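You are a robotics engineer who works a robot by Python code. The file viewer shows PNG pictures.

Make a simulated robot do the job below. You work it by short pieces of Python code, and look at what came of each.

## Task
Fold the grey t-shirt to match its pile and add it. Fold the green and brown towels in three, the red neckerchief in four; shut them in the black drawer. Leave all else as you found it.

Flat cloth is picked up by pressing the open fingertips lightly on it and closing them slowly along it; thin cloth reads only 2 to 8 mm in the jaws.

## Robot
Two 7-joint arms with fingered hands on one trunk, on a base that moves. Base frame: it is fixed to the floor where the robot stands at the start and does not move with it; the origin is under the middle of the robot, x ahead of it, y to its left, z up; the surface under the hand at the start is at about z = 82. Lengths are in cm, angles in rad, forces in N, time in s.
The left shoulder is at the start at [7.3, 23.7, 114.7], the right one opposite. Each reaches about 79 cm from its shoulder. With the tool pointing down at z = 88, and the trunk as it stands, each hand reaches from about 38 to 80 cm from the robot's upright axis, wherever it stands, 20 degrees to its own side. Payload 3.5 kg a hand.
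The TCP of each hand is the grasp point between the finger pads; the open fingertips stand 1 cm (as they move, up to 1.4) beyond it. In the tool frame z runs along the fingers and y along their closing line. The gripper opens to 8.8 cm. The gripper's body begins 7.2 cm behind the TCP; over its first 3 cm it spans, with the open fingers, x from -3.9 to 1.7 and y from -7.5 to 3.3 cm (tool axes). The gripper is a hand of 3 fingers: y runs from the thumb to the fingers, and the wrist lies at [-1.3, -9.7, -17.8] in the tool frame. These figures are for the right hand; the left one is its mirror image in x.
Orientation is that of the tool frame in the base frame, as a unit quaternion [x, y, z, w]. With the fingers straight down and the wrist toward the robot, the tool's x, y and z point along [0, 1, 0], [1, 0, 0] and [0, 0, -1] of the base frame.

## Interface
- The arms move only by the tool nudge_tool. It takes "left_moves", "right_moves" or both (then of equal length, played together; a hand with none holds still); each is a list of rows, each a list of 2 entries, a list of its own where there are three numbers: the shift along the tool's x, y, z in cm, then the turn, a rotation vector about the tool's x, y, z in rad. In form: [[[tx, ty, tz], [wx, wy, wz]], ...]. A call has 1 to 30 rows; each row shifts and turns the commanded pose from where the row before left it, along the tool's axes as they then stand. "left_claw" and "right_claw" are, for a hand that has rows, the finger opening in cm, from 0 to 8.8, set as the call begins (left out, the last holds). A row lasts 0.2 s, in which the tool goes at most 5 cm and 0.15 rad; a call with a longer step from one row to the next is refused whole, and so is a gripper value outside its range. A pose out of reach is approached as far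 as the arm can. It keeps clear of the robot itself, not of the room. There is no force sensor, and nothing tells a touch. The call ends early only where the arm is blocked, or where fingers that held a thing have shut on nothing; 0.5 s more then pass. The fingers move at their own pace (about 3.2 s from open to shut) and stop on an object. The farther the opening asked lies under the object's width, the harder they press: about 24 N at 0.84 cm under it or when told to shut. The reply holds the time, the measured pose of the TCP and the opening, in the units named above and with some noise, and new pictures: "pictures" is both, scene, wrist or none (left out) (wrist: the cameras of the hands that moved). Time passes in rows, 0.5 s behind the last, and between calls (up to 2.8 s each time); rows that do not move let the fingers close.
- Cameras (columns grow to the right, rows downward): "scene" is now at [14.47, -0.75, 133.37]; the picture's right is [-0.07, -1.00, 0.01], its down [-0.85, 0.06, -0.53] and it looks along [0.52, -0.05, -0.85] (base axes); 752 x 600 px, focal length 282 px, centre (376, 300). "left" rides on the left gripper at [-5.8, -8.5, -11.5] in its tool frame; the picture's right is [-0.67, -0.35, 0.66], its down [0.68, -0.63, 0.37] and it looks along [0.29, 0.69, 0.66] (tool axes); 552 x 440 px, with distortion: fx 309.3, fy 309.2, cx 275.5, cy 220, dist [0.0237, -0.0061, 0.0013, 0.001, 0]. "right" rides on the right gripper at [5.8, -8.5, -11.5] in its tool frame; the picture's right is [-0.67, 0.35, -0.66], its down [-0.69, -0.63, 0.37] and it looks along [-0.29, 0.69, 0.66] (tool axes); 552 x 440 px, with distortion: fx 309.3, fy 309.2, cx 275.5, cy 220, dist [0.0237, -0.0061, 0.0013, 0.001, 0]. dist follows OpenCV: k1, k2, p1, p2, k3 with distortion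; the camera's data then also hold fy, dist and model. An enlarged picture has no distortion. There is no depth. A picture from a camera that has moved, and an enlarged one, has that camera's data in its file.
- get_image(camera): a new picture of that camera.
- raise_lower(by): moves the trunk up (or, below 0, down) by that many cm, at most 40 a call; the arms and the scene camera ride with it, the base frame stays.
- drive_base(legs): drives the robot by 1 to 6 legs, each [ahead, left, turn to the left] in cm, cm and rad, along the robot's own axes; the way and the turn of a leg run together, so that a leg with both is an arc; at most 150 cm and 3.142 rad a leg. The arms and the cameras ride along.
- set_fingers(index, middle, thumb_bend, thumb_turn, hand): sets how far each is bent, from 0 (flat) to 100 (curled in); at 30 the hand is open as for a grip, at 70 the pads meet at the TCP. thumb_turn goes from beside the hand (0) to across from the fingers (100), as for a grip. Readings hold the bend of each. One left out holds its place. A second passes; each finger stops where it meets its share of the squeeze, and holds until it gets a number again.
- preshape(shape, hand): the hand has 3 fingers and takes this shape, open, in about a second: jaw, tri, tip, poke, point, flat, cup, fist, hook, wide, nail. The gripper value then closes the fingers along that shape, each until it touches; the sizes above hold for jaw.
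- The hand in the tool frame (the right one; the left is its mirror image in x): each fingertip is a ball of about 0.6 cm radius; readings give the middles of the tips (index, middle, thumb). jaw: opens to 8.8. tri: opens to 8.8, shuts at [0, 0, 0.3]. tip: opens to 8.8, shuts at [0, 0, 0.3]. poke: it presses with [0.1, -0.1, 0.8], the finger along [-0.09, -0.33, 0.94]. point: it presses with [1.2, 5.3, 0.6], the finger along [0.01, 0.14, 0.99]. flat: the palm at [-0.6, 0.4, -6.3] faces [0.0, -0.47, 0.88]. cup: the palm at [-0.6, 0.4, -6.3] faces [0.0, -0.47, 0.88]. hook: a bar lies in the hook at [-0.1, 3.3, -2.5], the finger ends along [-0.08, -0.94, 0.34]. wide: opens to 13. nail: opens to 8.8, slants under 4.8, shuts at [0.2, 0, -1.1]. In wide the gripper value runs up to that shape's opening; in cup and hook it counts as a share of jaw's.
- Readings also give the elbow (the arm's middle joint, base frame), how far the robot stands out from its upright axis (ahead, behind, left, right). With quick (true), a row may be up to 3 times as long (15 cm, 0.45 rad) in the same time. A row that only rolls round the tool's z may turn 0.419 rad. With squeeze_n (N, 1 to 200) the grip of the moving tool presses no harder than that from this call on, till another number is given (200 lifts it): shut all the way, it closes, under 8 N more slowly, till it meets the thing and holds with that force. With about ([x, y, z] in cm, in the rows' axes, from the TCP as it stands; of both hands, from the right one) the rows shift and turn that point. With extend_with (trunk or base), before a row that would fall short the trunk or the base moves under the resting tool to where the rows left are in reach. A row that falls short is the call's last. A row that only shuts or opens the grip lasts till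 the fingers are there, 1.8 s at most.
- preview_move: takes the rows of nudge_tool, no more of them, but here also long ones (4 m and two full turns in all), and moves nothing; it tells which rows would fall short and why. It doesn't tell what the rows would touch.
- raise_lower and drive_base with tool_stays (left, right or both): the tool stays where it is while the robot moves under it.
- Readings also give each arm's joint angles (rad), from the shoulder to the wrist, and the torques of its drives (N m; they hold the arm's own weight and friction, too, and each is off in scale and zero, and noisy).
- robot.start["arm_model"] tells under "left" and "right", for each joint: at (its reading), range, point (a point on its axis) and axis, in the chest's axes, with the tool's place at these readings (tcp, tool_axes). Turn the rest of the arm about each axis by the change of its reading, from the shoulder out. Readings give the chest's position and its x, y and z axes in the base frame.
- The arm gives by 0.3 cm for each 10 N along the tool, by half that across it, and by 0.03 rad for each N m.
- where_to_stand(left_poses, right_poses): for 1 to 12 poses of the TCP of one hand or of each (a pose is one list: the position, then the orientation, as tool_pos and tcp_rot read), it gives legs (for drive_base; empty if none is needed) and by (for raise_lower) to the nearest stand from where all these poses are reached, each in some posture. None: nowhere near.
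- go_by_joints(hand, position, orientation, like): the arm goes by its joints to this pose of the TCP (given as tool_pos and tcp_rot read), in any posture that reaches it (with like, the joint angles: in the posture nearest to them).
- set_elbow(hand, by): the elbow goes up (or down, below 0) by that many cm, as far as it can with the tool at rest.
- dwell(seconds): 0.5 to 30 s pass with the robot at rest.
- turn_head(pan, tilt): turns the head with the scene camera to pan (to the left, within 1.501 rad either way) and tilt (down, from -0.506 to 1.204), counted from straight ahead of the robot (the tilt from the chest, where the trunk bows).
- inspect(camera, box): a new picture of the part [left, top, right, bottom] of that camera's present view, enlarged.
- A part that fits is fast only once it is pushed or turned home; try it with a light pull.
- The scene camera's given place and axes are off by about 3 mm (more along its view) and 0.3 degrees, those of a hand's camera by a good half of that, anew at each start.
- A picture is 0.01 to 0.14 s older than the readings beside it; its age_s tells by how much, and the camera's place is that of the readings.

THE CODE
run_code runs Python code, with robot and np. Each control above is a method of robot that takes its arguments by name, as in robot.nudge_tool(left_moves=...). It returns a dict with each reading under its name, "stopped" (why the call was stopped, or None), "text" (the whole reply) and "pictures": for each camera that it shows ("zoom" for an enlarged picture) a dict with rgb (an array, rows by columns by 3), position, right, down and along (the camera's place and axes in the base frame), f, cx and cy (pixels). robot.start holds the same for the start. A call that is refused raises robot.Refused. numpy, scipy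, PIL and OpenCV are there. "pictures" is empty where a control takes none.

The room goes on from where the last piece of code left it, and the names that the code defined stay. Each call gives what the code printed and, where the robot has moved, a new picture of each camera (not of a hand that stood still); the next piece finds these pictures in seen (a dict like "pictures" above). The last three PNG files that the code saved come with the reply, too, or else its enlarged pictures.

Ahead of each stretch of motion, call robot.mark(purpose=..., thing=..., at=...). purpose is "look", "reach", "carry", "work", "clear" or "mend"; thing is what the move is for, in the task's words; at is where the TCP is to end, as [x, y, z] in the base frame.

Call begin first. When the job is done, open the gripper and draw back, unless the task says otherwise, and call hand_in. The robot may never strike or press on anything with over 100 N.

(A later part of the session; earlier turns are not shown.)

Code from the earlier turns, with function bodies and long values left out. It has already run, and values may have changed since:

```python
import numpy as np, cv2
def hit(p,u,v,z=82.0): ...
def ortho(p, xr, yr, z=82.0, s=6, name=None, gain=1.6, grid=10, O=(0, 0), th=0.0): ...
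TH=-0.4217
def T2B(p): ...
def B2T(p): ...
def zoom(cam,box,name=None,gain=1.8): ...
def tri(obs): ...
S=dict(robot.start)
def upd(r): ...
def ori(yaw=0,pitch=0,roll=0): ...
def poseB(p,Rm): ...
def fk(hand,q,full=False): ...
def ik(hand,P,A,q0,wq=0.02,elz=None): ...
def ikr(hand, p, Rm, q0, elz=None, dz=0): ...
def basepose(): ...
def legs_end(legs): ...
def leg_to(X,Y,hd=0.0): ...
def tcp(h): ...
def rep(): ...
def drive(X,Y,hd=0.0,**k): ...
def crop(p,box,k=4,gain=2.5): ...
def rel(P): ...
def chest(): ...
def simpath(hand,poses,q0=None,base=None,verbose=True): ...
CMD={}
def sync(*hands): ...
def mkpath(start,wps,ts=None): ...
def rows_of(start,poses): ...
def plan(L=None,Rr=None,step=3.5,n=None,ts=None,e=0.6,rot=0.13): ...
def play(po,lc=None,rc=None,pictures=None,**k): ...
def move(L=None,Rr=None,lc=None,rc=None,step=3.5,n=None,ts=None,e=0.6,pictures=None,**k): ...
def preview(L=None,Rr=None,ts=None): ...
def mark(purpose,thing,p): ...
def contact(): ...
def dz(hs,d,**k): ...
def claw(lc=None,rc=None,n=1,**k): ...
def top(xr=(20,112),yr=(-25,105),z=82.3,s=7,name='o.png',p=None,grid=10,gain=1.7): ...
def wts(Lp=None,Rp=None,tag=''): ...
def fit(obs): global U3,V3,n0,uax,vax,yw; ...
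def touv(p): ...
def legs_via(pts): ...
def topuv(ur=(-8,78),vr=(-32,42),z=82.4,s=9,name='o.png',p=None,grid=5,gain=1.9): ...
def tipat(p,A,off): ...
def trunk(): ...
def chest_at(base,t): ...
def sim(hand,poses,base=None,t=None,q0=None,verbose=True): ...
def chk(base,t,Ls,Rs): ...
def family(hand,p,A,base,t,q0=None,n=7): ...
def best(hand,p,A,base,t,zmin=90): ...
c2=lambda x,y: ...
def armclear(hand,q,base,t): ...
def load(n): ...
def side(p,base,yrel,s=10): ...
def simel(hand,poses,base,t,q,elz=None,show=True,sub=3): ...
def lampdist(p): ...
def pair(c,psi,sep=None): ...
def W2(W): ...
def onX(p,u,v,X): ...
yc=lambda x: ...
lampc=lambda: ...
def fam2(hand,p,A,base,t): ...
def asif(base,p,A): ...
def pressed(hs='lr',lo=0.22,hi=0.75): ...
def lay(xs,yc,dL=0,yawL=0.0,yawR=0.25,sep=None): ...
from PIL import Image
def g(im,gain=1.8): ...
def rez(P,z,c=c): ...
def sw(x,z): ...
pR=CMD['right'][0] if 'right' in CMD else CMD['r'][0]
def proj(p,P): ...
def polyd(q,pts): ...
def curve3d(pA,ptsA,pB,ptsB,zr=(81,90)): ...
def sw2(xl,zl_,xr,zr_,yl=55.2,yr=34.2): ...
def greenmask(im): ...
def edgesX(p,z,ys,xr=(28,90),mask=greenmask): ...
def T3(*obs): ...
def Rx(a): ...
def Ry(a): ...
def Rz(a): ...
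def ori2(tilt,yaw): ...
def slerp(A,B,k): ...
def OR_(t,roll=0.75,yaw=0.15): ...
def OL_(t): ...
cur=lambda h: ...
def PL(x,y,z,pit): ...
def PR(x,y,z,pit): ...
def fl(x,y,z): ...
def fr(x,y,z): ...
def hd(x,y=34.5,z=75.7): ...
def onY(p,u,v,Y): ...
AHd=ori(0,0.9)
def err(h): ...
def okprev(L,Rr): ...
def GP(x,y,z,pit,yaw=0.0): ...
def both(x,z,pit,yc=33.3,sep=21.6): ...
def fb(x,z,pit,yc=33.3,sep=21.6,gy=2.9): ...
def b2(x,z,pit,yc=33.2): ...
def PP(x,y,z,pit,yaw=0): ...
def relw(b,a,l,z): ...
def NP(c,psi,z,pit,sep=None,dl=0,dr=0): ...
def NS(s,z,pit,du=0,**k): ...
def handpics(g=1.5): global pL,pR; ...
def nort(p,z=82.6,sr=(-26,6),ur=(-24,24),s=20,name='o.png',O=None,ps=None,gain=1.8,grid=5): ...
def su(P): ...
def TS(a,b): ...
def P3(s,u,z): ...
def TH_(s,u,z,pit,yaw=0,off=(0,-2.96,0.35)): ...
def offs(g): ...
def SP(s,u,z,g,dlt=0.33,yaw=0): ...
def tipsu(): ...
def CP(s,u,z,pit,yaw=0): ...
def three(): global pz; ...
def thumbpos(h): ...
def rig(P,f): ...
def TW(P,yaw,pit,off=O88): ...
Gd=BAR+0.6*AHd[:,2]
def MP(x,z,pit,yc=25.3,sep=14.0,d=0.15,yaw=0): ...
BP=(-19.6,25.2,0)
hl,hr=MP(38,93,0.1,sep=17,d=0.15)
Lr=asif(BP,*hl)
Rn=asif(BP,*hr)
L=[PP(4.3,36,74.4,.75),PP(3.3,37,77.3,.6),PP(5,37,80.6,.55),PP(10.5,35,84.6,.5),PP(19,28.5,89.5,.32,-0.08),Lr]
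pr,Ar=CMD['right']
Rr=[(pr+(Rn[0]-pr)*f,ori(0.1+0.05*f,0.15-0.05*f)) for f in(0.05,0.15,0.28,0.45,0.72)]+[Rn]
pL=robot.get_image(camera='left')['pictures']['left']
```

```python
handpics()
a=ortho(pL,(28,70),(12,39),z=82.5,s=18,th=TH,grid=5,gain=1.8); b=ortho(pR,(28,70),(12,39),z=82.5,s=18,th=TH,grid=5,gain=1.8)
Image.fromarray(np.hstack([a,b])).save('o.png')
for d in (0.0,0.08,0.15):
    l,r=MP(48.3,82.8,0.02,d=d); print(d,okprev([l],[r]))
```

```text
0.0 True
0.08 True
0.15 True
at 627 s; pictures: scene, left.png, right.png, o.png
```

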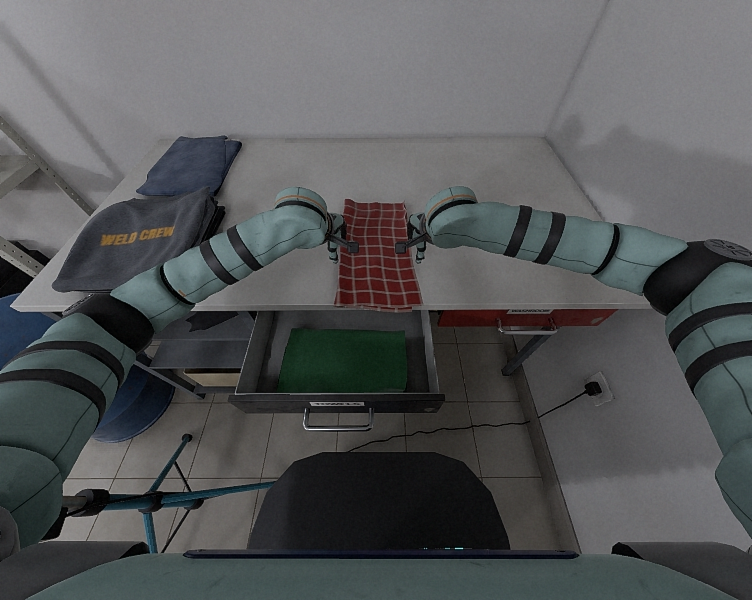

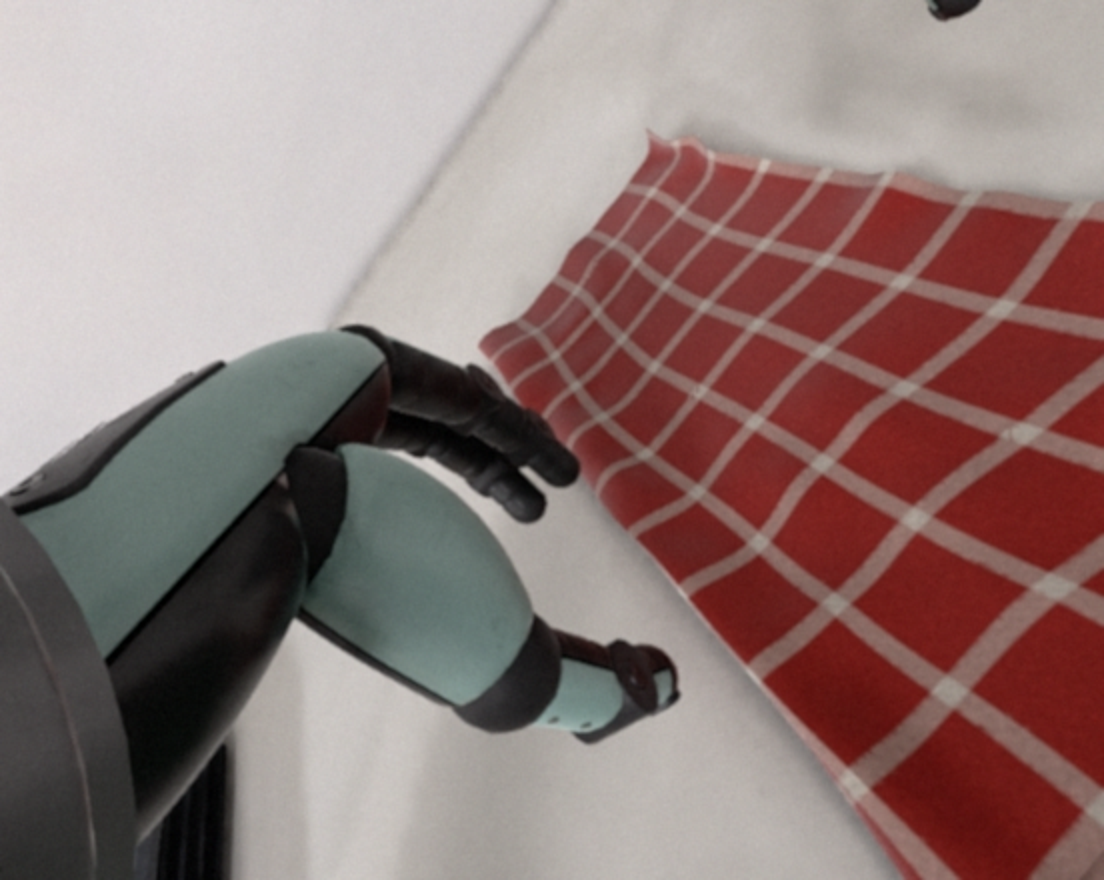

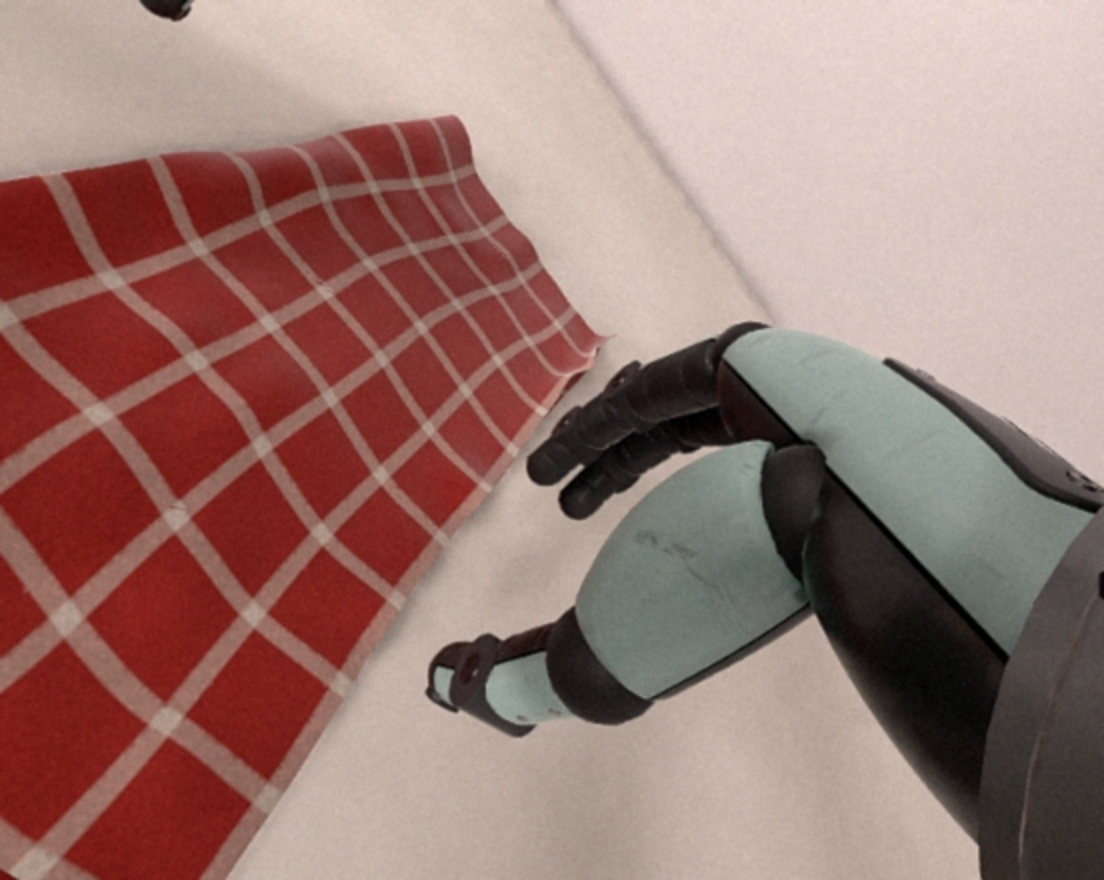

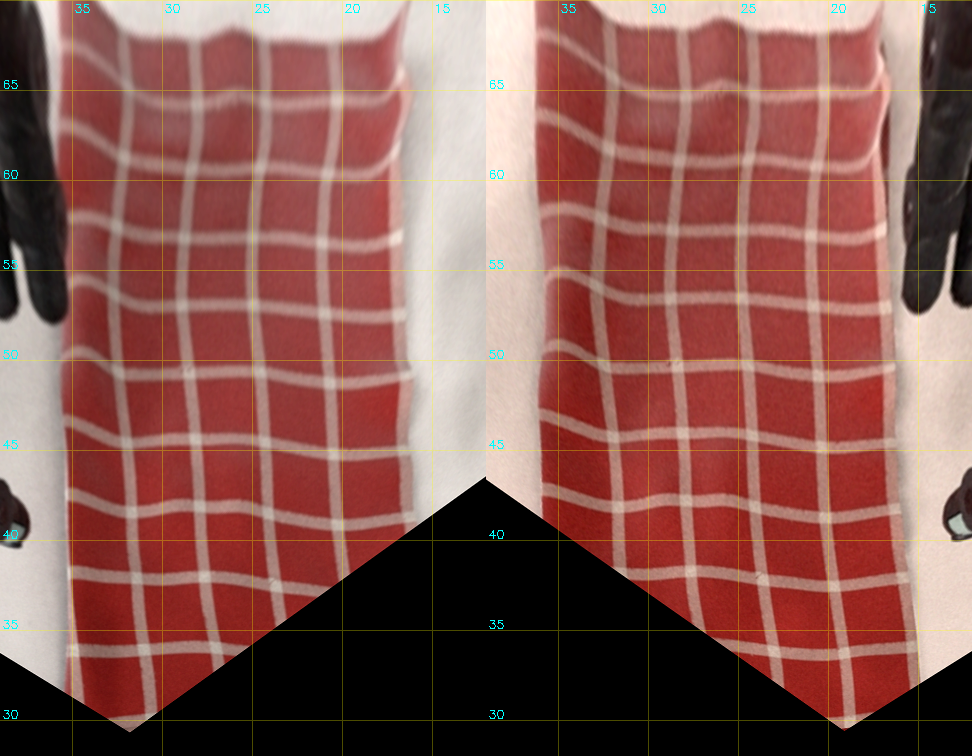

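```python
def MQ(x,z,pit,yc=25.95,sep=13.9,d=0.13,dx=0.25):
    l,r=MP(x,z,pit,yc,sep,d); return (l[0]+[dx,0,0],l[1]),(r[0]-[dx,0,0],r[1])
W=[MQ(47.3,87.0,0.04),MQ(48.65,84.3,0.02),MQ(48.65,82.82,0.02)]
L=[w[0] for w in W]; Rr=[w[1] for w in W]
assert okprev(L,Rr)
mark('reach','red neckerchief',L[-1][0])
move(L,Rr,step=1.8,e=0.8)
def tipsT():
    for h in('left','right'):
        p,A=tcp(h); print(h,'d',(p-CMD[h][0]).round(2),'gap',S[h+'_finger_gap'],[(p+A@np.array(t)).round(2).tolist() for t in S[h+'_fingertips']],S[h+'_fingertips'])
tipsT(); handpics()
```

```text
left d [-0.07 -0.18  0.23] gap 4.84 [[51.89, 31.82, 82.78], [51.93, 33.24, 82.68], [45.74, 33.23, 82.79]] [[-0.49, 3.14, 0.33], [0.92, 2.99, 0.44], [0.09, -3.14, 0.2]]
right d [-0.02 -0.09  0.31] gap 4.9 [[51.37, 19.82, 82.87], [51.53, 18.41, 82.9], [45.3, 18.53, 82.76]] [[0.52, 3.08, 0.32], [-0.9, 3.06, 0.29], [0.02, -3.11, 0.31]]
at 629 s; pictures: scene, right, left, left.png, right.png
```

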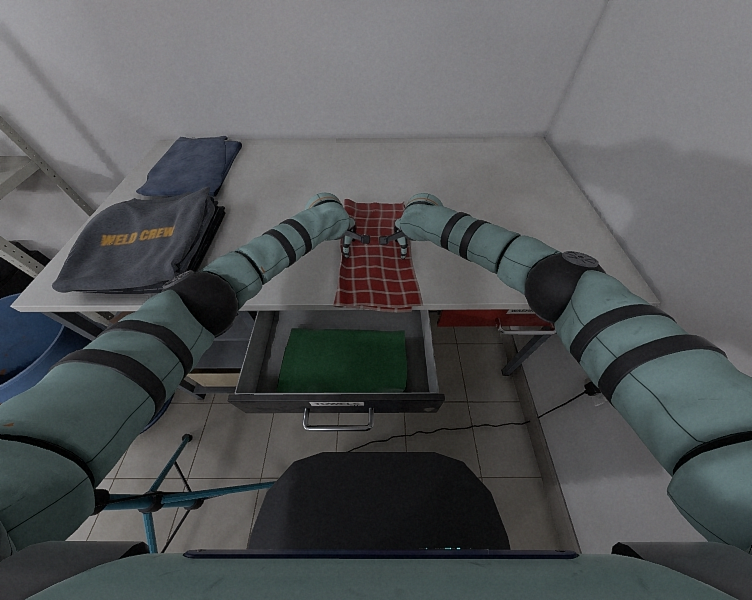

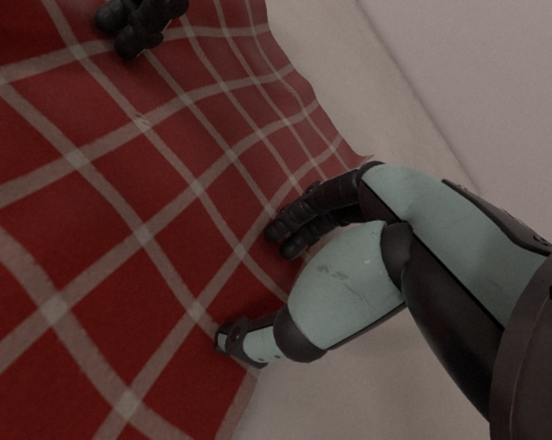

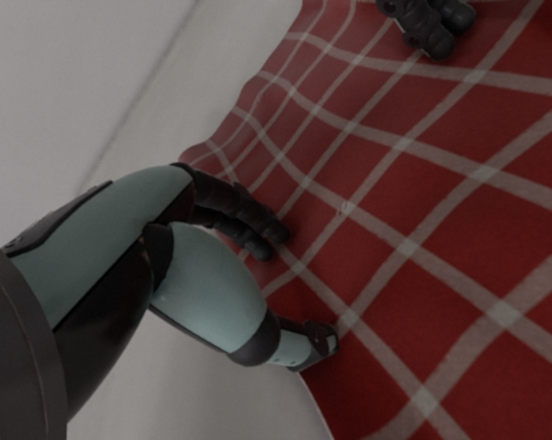

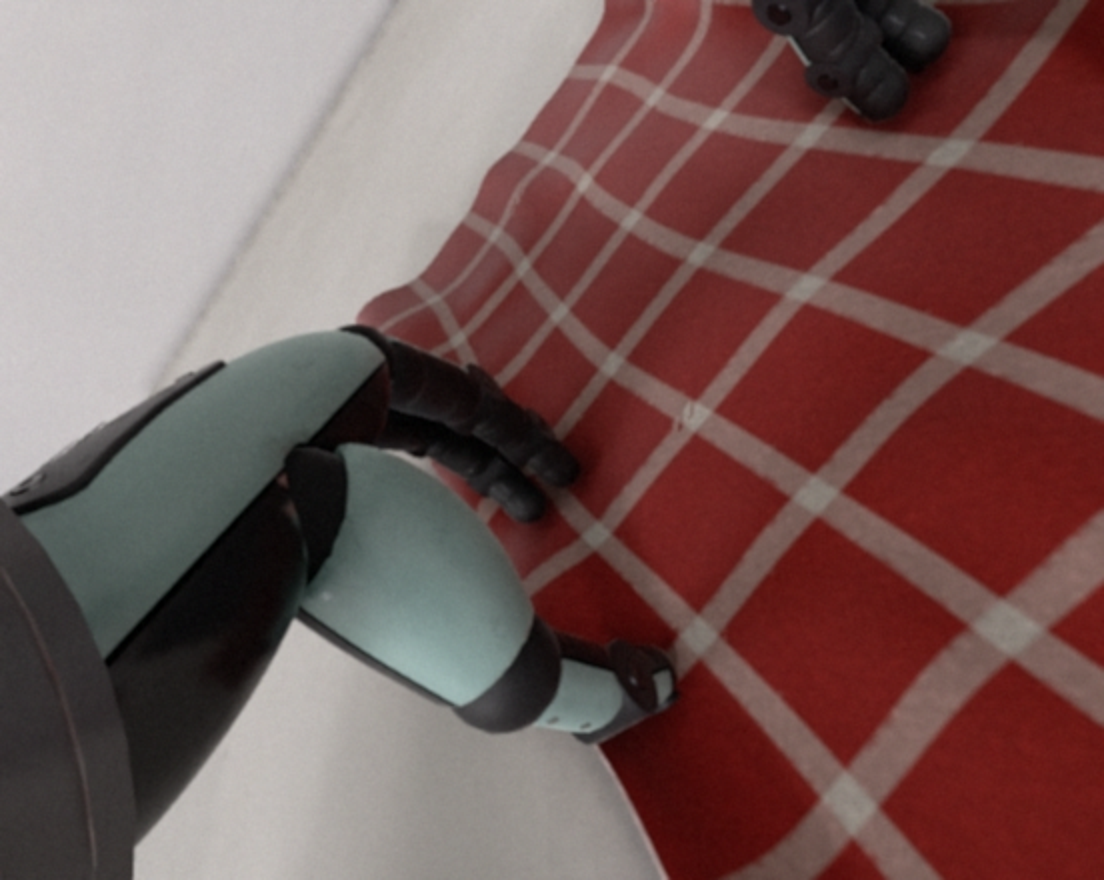

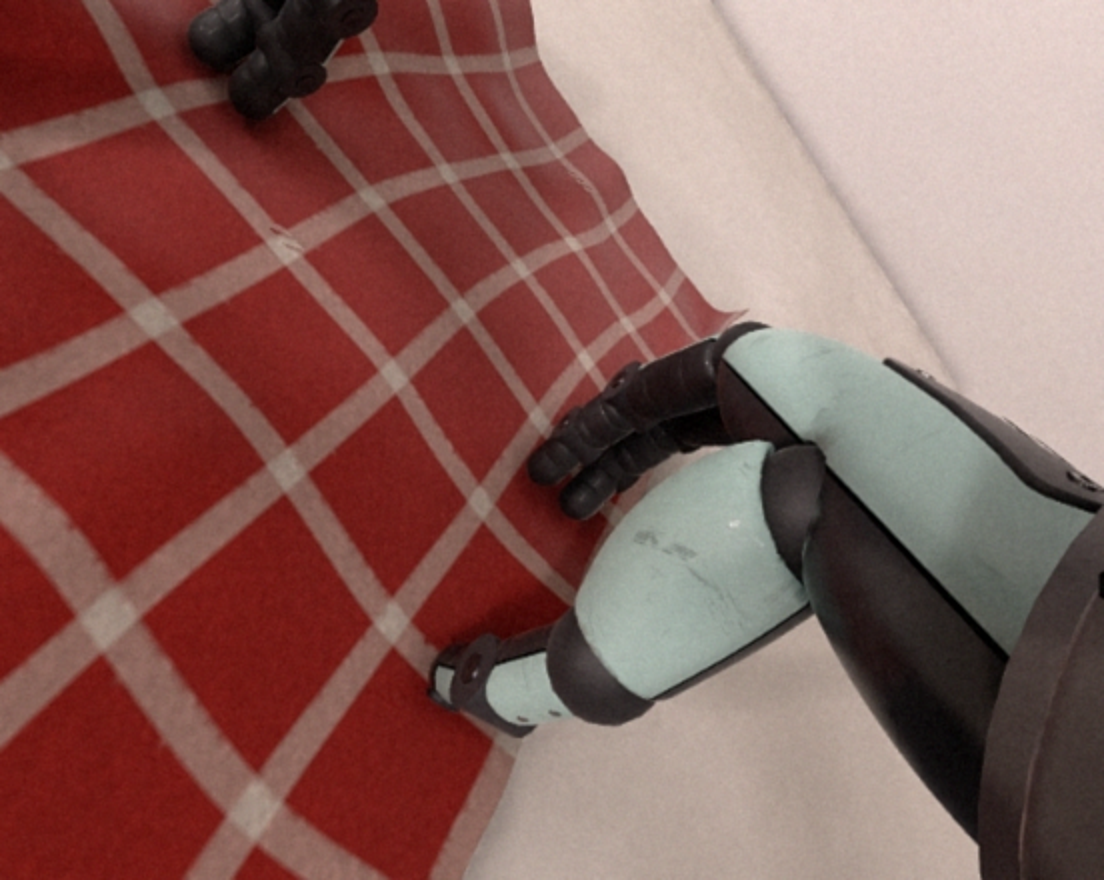

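```python
l=MQ(48.65,82.80,0.028)[0]; r=MQ(48.65,82.82,-0.003)[1]
mark('work','red neckerchief',l[0])
move([l],[r],n=1)
claw(0,0,n=1,squeeze_n=11); upd(robot.dwell(seconds=0.8))
tipsT(); handpics(); pz=zoom('scene',(310,185,440,320),'z.png')
```

```text
left d [-0.06 -0.21  0.31] gap 0.0 [[48.85, 32.14, 82.9], [48.89, 33.64, 82.74], [47.72, 32.65, 82.81]] [[-0.55, 0.08, 0.21], [0.94, -0.08, 0.37], [-0.19, -1.11, 0.27]]
right d [-0.07 -0.03  0.29] gap 0.0 [[48.23, 19.62, 82.84], [48.63, 18.23, 82.84], [47.17, 18.77, 82.82]] [[0.65, -0.01, 0.27], [-0.78, 0.2, 0.27], [-0.05, -1.17, 0.29]]
at 634 s; pictures: scene, right, left, left.png, right.png, z.png
```

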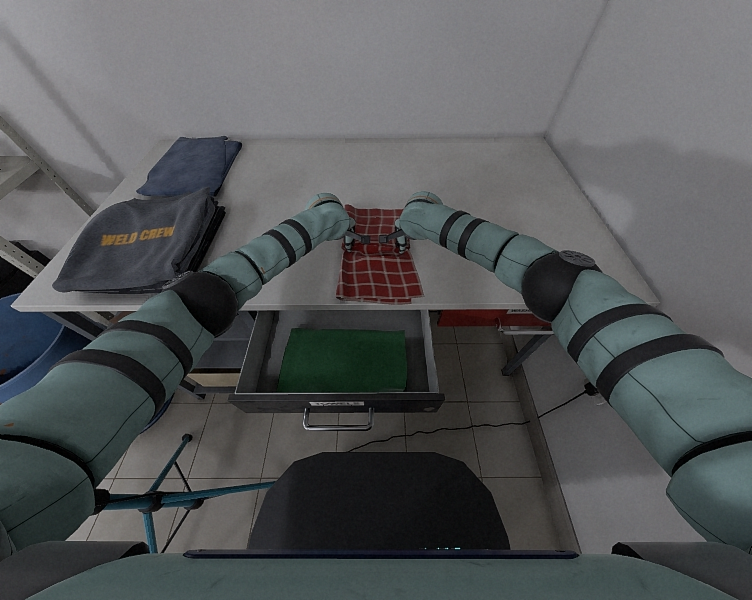

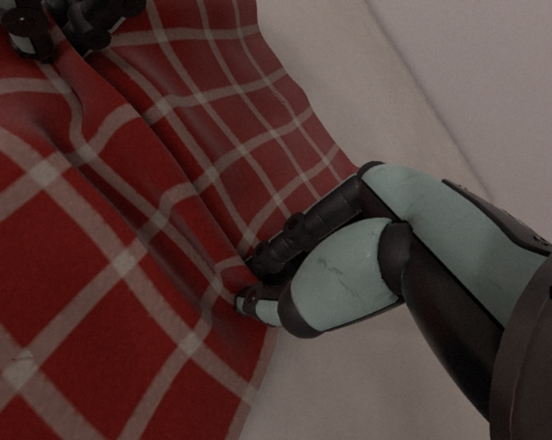

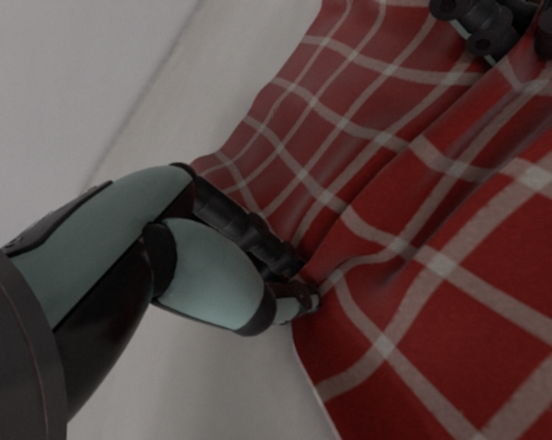

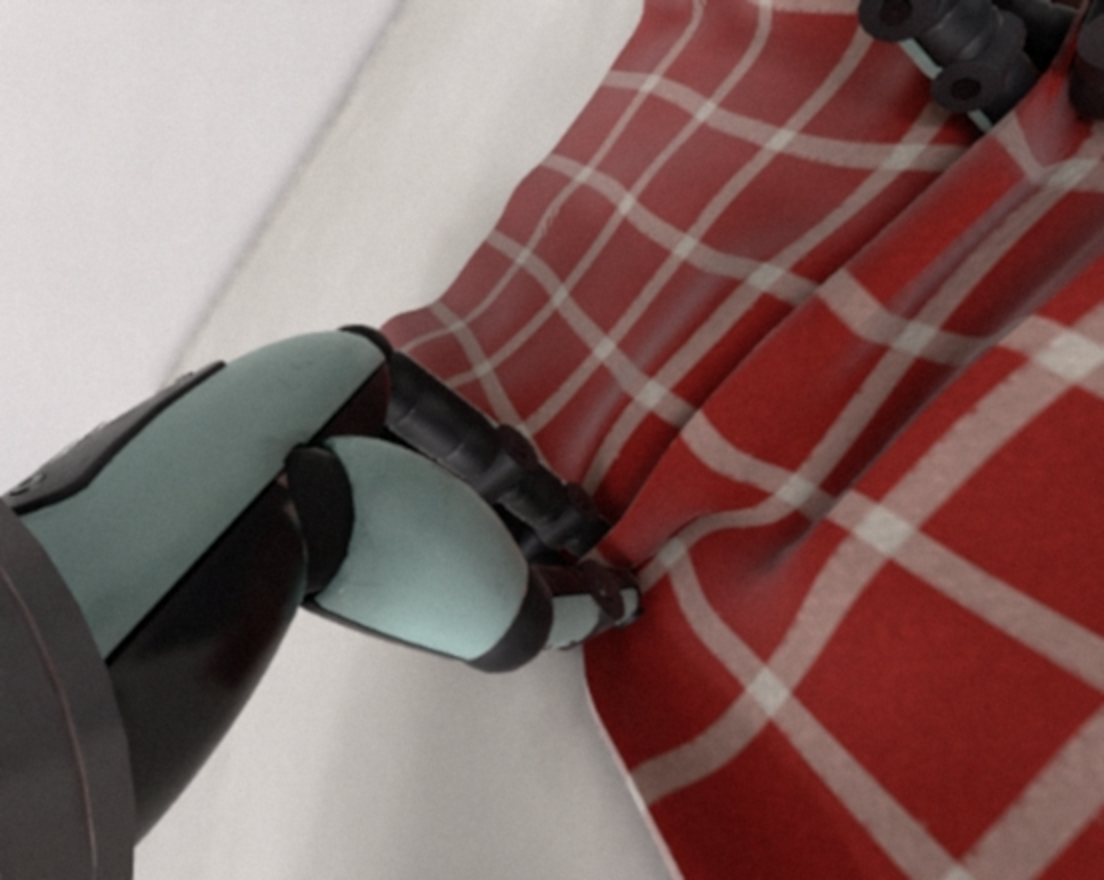

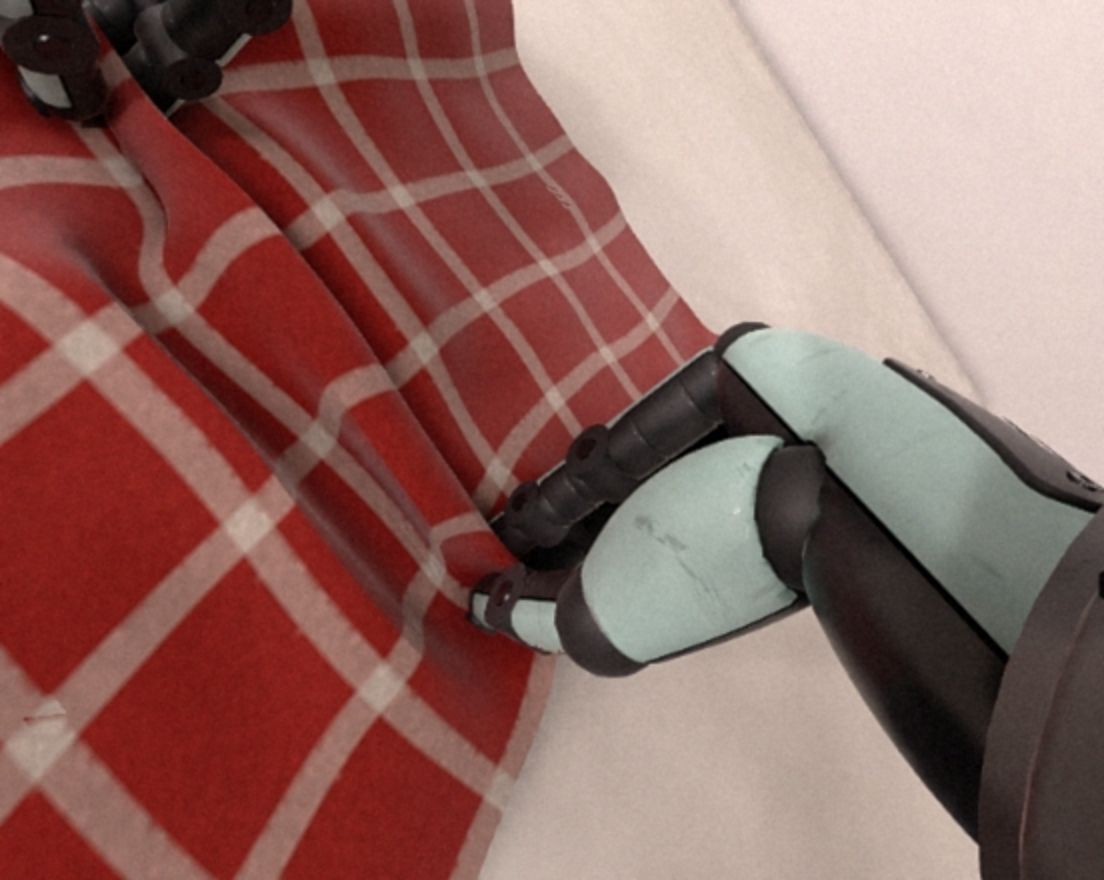

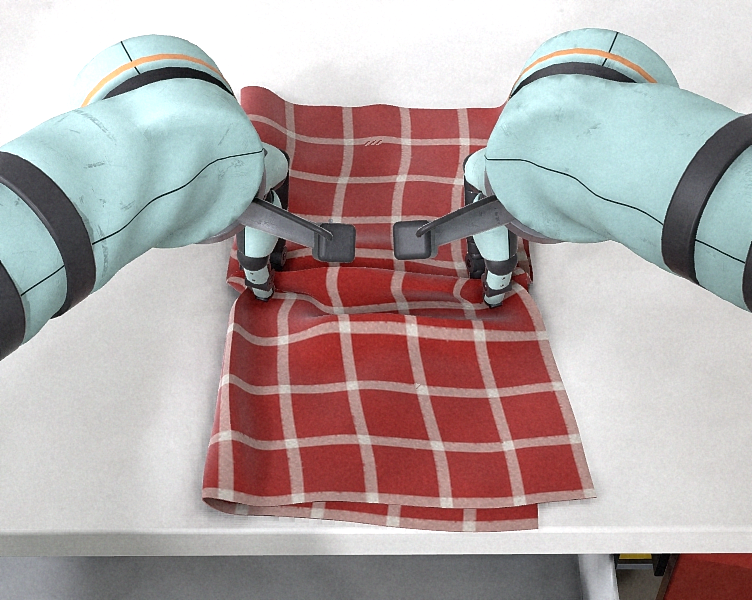

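```python
W=[MQ(48.65,88,0.02),MQ(48.2,96,0.04),MQ(47.2,103.3,0.06)]
L=[w[0] for w in W]; Rr=[w[1] for w in W]
assert okprev(L,Rr)
mark('work','red neckerchief',L[-1][0])
move(L,Rr,step=1.6)
tipsT(); handpics(); pz=zoom('scene',(300,150,450,300),'z.png')
```

```text
left d [-0.1  -0.18  0.1 ] gap 0.0 [[47.37, 32.16, 103.19], [47.39, 33.74, 103.05], [46.24, 32.67, 103.07]] [[-0.55, 0.08, 0.21], [1.02, -0.11, 0.35], [-0.19, -1.11, 0.27]]
right d [-0.09 -0.14  0.03] gap 0.0 [[46.79, 19.51, 103.06], [47.36, 18.11, 103.06], [45.73, 18.67, 102.97]] [[0.65, -0.01, 0.27], [-0.81, 0.38, 0.29], [-0.05, -1.17, 0.29]]
at 639 s; pictures: scene, right, left, left.png, right.png, z.png
```

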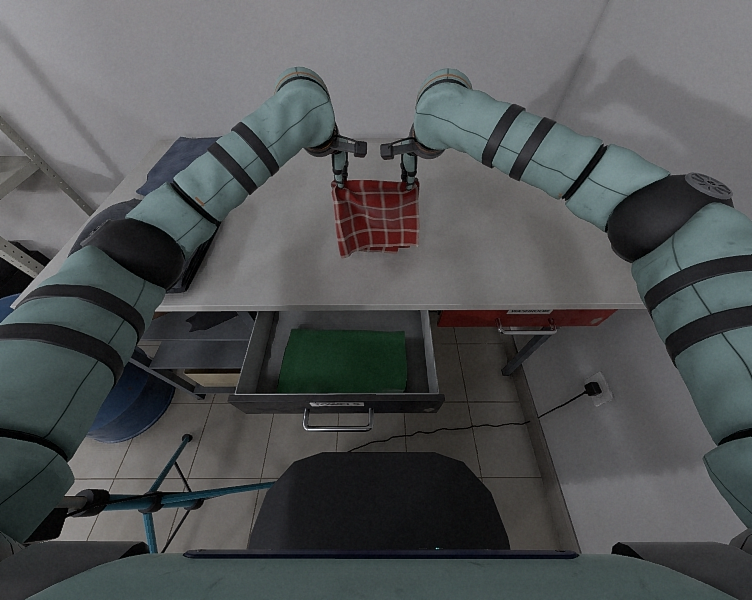

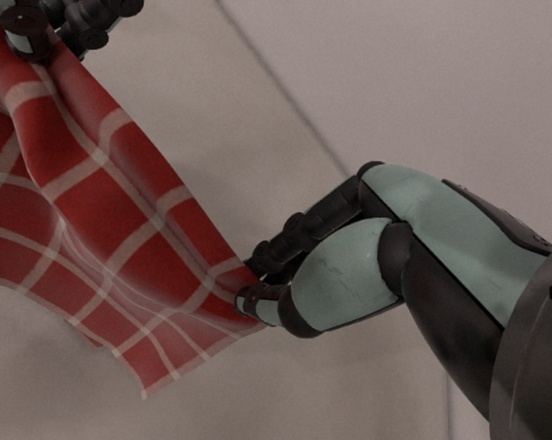

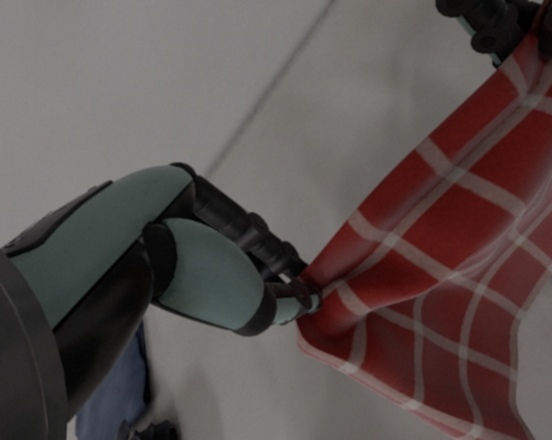

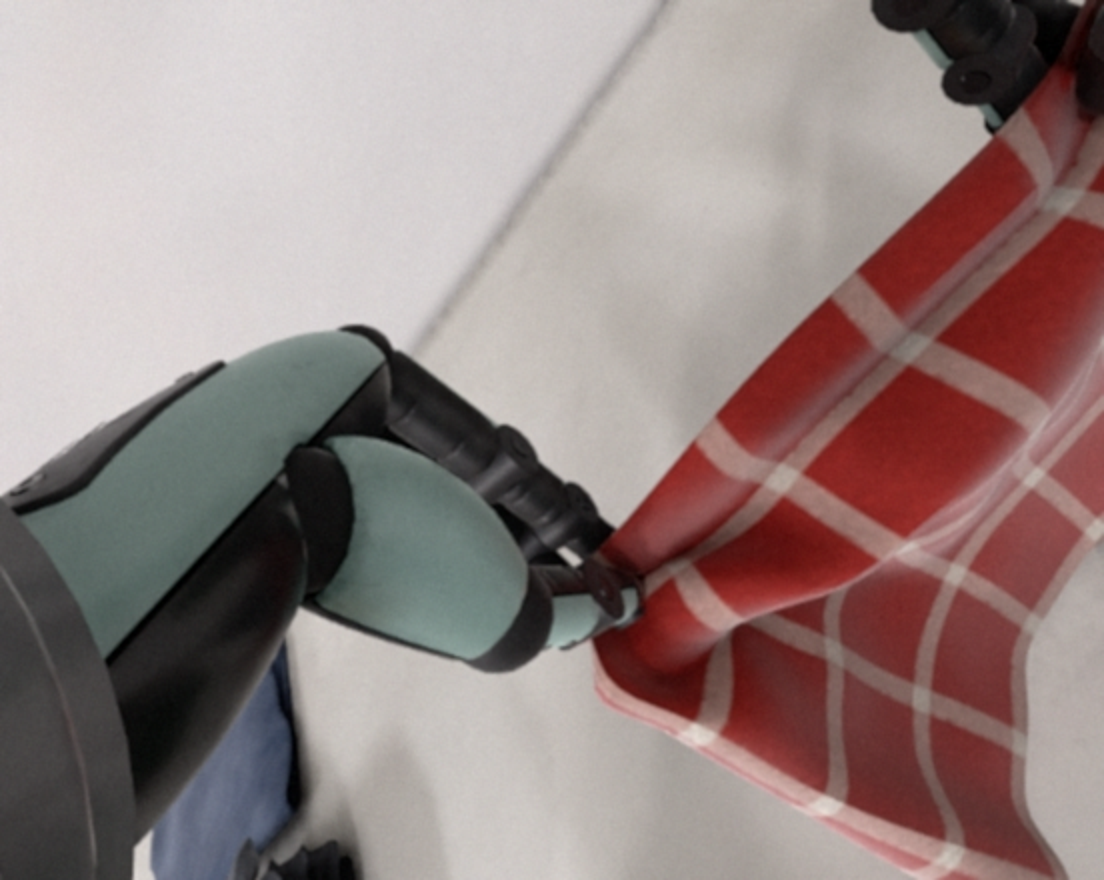

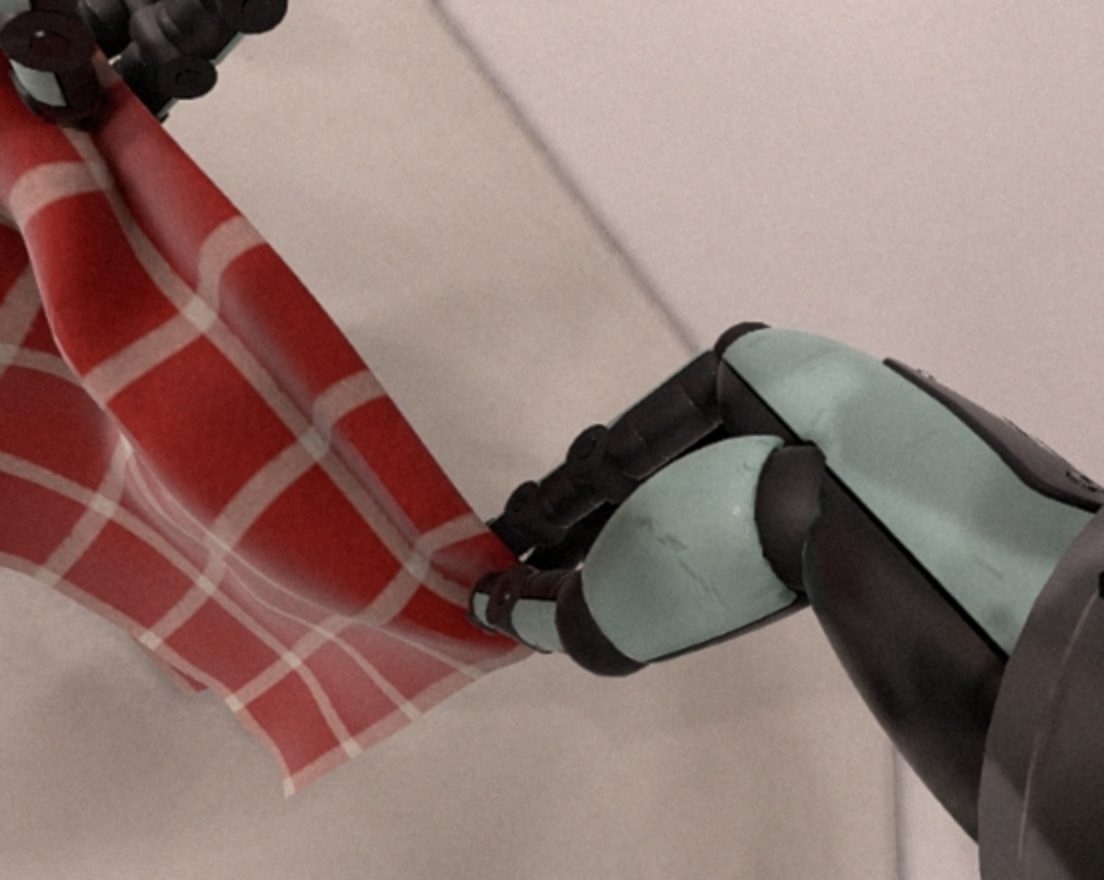

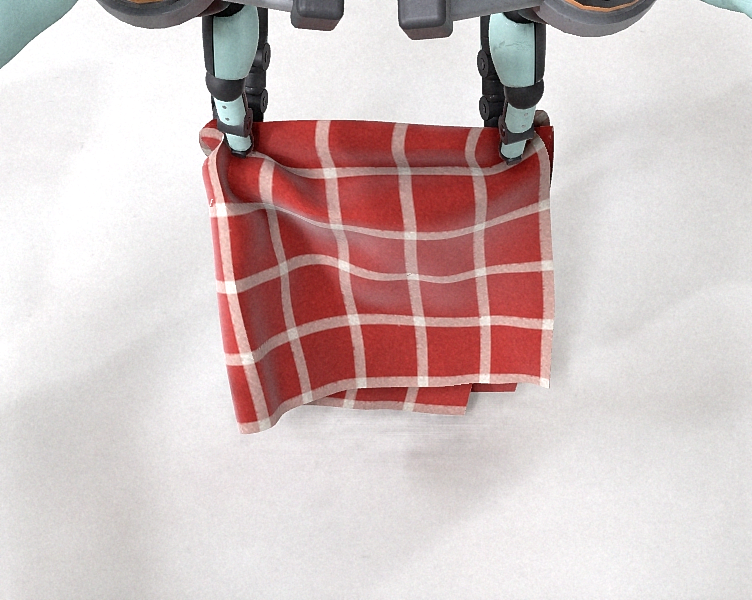

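```python
print('R outer corner',T3((pz,550,387),(pR,143.5,398.5)))
print('R inner corner',T3((pz,465,415),(pR,95,346.5)))
print('k1 end',T3((pz,485,380),(pR,116,352)),'k2 end',T3((pz,422,382),(pR,74,321)),'k3 end',T3((pz,361,384),(pR,23,290)))
print('k3 end L',T3((pz,361,384),(pL,516,314)),'k4 end L',T3((pz,308,400),(pL,510,372)))
print('k5 j1',T3((pz,246,358),(pL,474,430)),'k5 j2',T3((pz,228,287),(pL,413,403)),'k5 j3',T3((pz,222,209),(pL,350,367)))
for z in(83,84,85,86,88): print(z,B2T(hit(pz,242,433,z)).round(1),B2T(hit(pz,515,390,z)).round(1))
```

```text
R outer corner [44.5 14.6 86.8]
R inner corner [45.9 19.7 83. ]
k1 end [45.6 18.7 86.4] k2 end [45.1 22.7 86.8] k3 end [44.1 26.5 87.6]
k3 end L [44.  26.6 87.6] k4 end L [41.8 29.7 88.5]
k5 j1 [40.2 32.8 93.5] k5 j2 [41.8 33.4 97.1] k5 j3 [ 43.3  33.4 101. ]
83 [44.3 34.1 83. ] [48.2 16.  83. ]
84 [43.4 33.9 84. ] [47.2 16.1 84. ]
85 [42.4 33.8 85. ] [46.2 16.3 85. ]
86 [41.5 33.6 86. ] [45.2 16.5 86. ]
88 [39.6 33.3 88. ] [43.2 16.8 88. ]
at 639 s; pictures: none, as the robot has not moved
```

```python
W=[MQ(50.5,103.3,0.35),MQ(52.5,102.2,0.62)]
L=[w[0] for w in W]; Rr=[w[1] for w in W]
sim('left',L); sim('right',Rr); assert okprev(L,Rr)
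mark('carry','red neckerchief',L[-1][0])
move(L,Rr,step=1.2)
tipsT(); handpics(); pz=zoom('scene',(300,150,450,300),'z.png')
```

```text
l [ 50.8  32.9 103.3] q [ 1.3   0.51 -0.81  1.22  0.83 -1.23  1.14] err 0.0 0.0 elbow [ 15.  55. 111.] wrist [ 36.  36. 117.]
l [ 52.8  32.9 102.2] q [ 1.19  0.5  -0.82  1.25  0.38 -0.96  1.28] err 0.0 0.0 elbow [ 14.  56. 108.] wrist [ 35.  37. 111.]
r [ 50.2  19.  103.3] q [ 1.45  0.61 -1.12  1.25  0.94 -1.13  1.33] err 0.0 0.0 elbow [ 16.  -5. 116.] wrist [ 35.  16. 117.]
r [ 52.2  19.  102.2] q [ 1.32  0.58 -1.1   1.28  0.43 -0.97  1.54] err 0.0 0.0 elbow [ 15.  -6. 112.] wrist [ 34.  15. 111.]
left d [-0.11 -0.21  0.06] gap 0.0 [[52.76, 32.12, 102.14], [52.87, 33.68, 102.03], [51.88, 32.6, 101.4]] [[-0.55, 0.08, 0.21], [1.01, -0.05, 0.25], [-0.19, -1.11, 0.27]]
right d [-0.11 -0.16  0.06] gap 0.0 [[52.21, 19.51, 102.03], [52.75, 18.18, 102.05], [51.37, 18.69, 101.35]] [[0.65, -0.01, 0.27], [-0.74, 0.29, 0.47], [-0.05, -1.17, 0.29]]
at 642 s; pictures: scene, right, left, left.png, right.png, z.png
```

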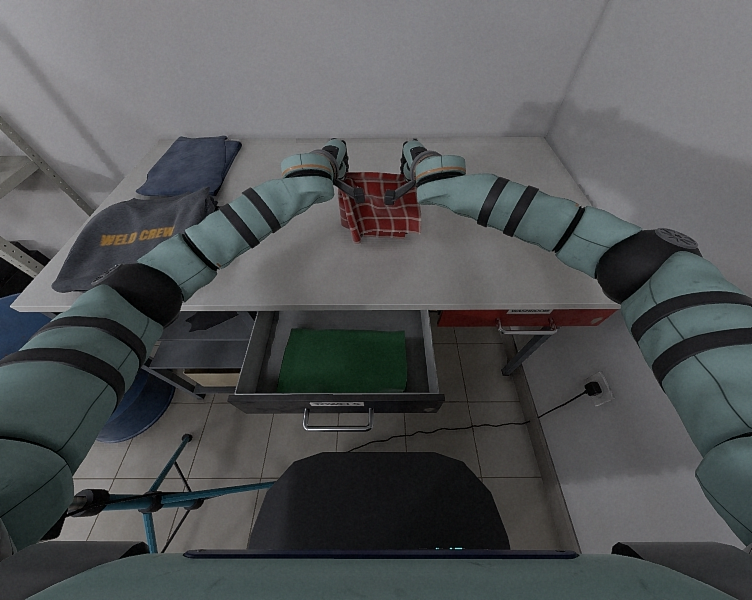

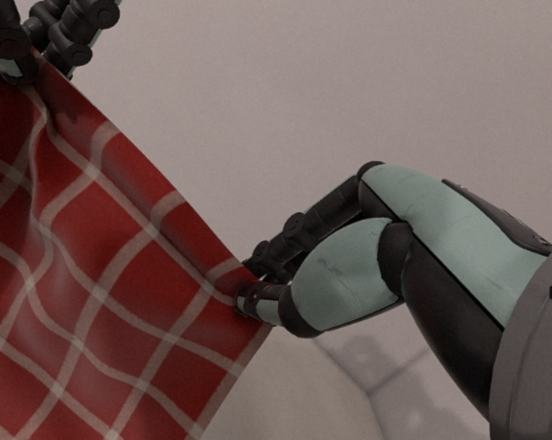

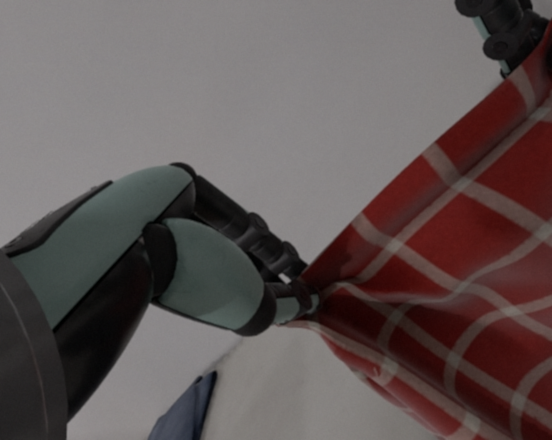

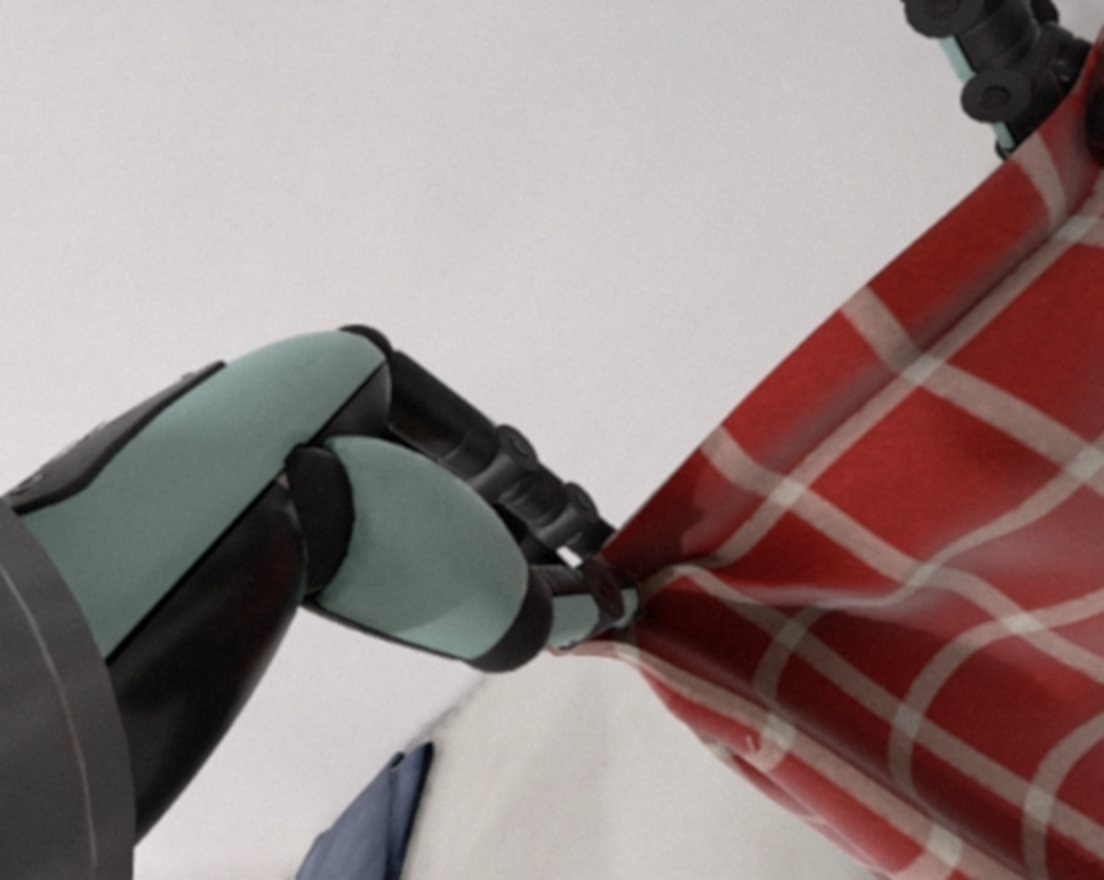

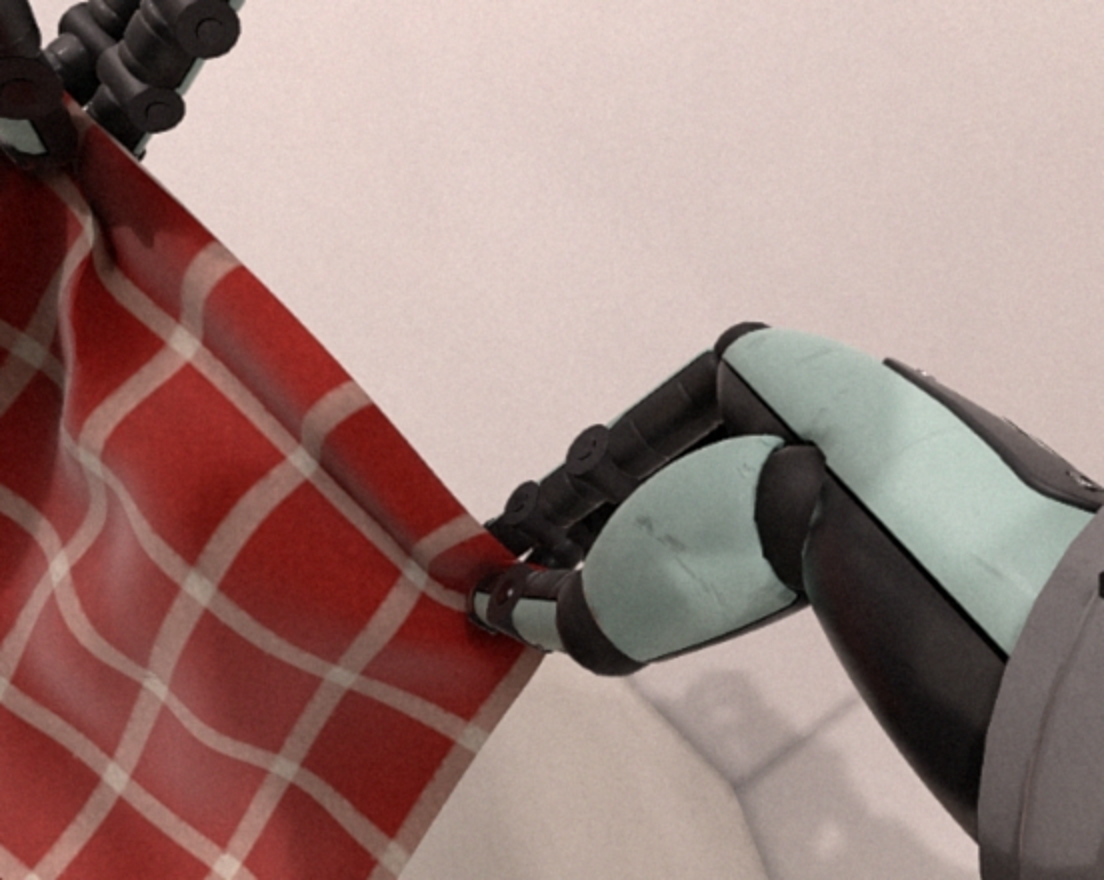

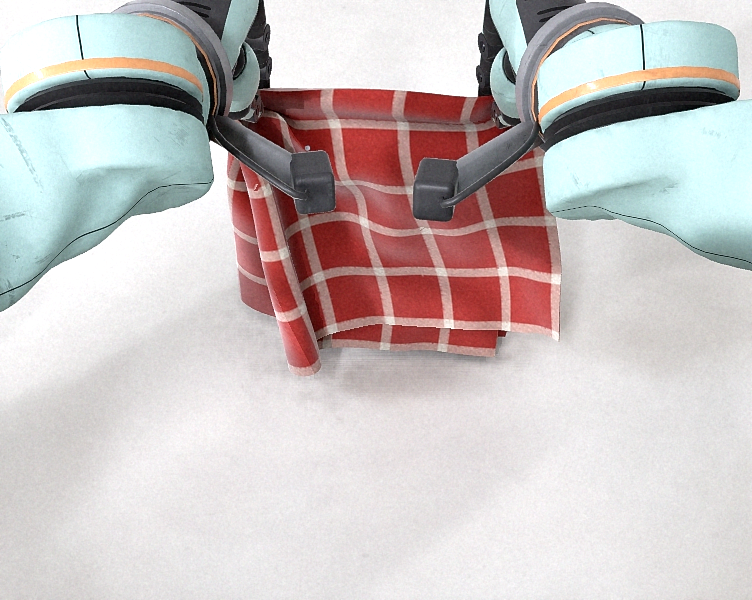

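```python
P0=np.array([52.0,33.5,101.5])
for z in(85,86,87,88,89): 
    q=B2T(hit(pz,303,372,z)); print(z,q.round(1),round(np.linalg.norm(q-P0),1), B2T(hit(pz,557,340,z)).round(1), B2T(hit(pz,243,305,z)).round(1))
print('k5 j3',T3((pz,262,190),(pL,387,371)),'k5 j2',T3((pz,280,255),(pL,472,427)))
print('k4 j3',T3((pz,305,222),(pL,396,316)),'k4 j2',T3((pz,312,280),(pL,452,360)))
print('k0 j3',T3((pz,548,222),(pR,236,369)),'k0 j2',T3((pz,554,278),(pR,197,430)))
print('k1 j3',T3((pz,487,222),(pR,170,338)),'k1 j2',T3((pz,493,245),(pR,142,385)),'k1 j1',T3((pz,503,272),(pR,114,433)))
```

```text
85 [47.8 30.1 85. ] 17.4 [50.8 13.2 85. ] [54.3 34.5 85. ]
86 [46.7 30.  86. ] 16.7 [49.7 13.4 86. ] [53.2 34.3 86. ]
87 [45.7 29.9 87. ] 16.2 [48.6 13.6 87. ] [52.  34.2 87. ]
88 [44.6 29.9 88. ] 15.8 [47.5 13.9 88. ] [50.8 34.  88. ]
89 [43.6 29.8 89. ] 15.5 [46.4 14.1 89. ] [49.7 33.8 89. ]
k5 j3 [48.4 31.7 98.4] k5 j2 [49.4 31.3 93.2]
k4 j3 [ 16.2  26.4 121. ] k4 j2 [80.1 32.5 66.5]
k0 j3 [50.6 15.8 96.8] k0 j2 [55.2 13.  88.8]
k1 j3 [54.1 18.7 93.6] k1 j2 [60.6 16.7 85.6] k1 j1 [55.2 16.8 87. ]
at 642 s; pictures: none, as the robot has not moved
```

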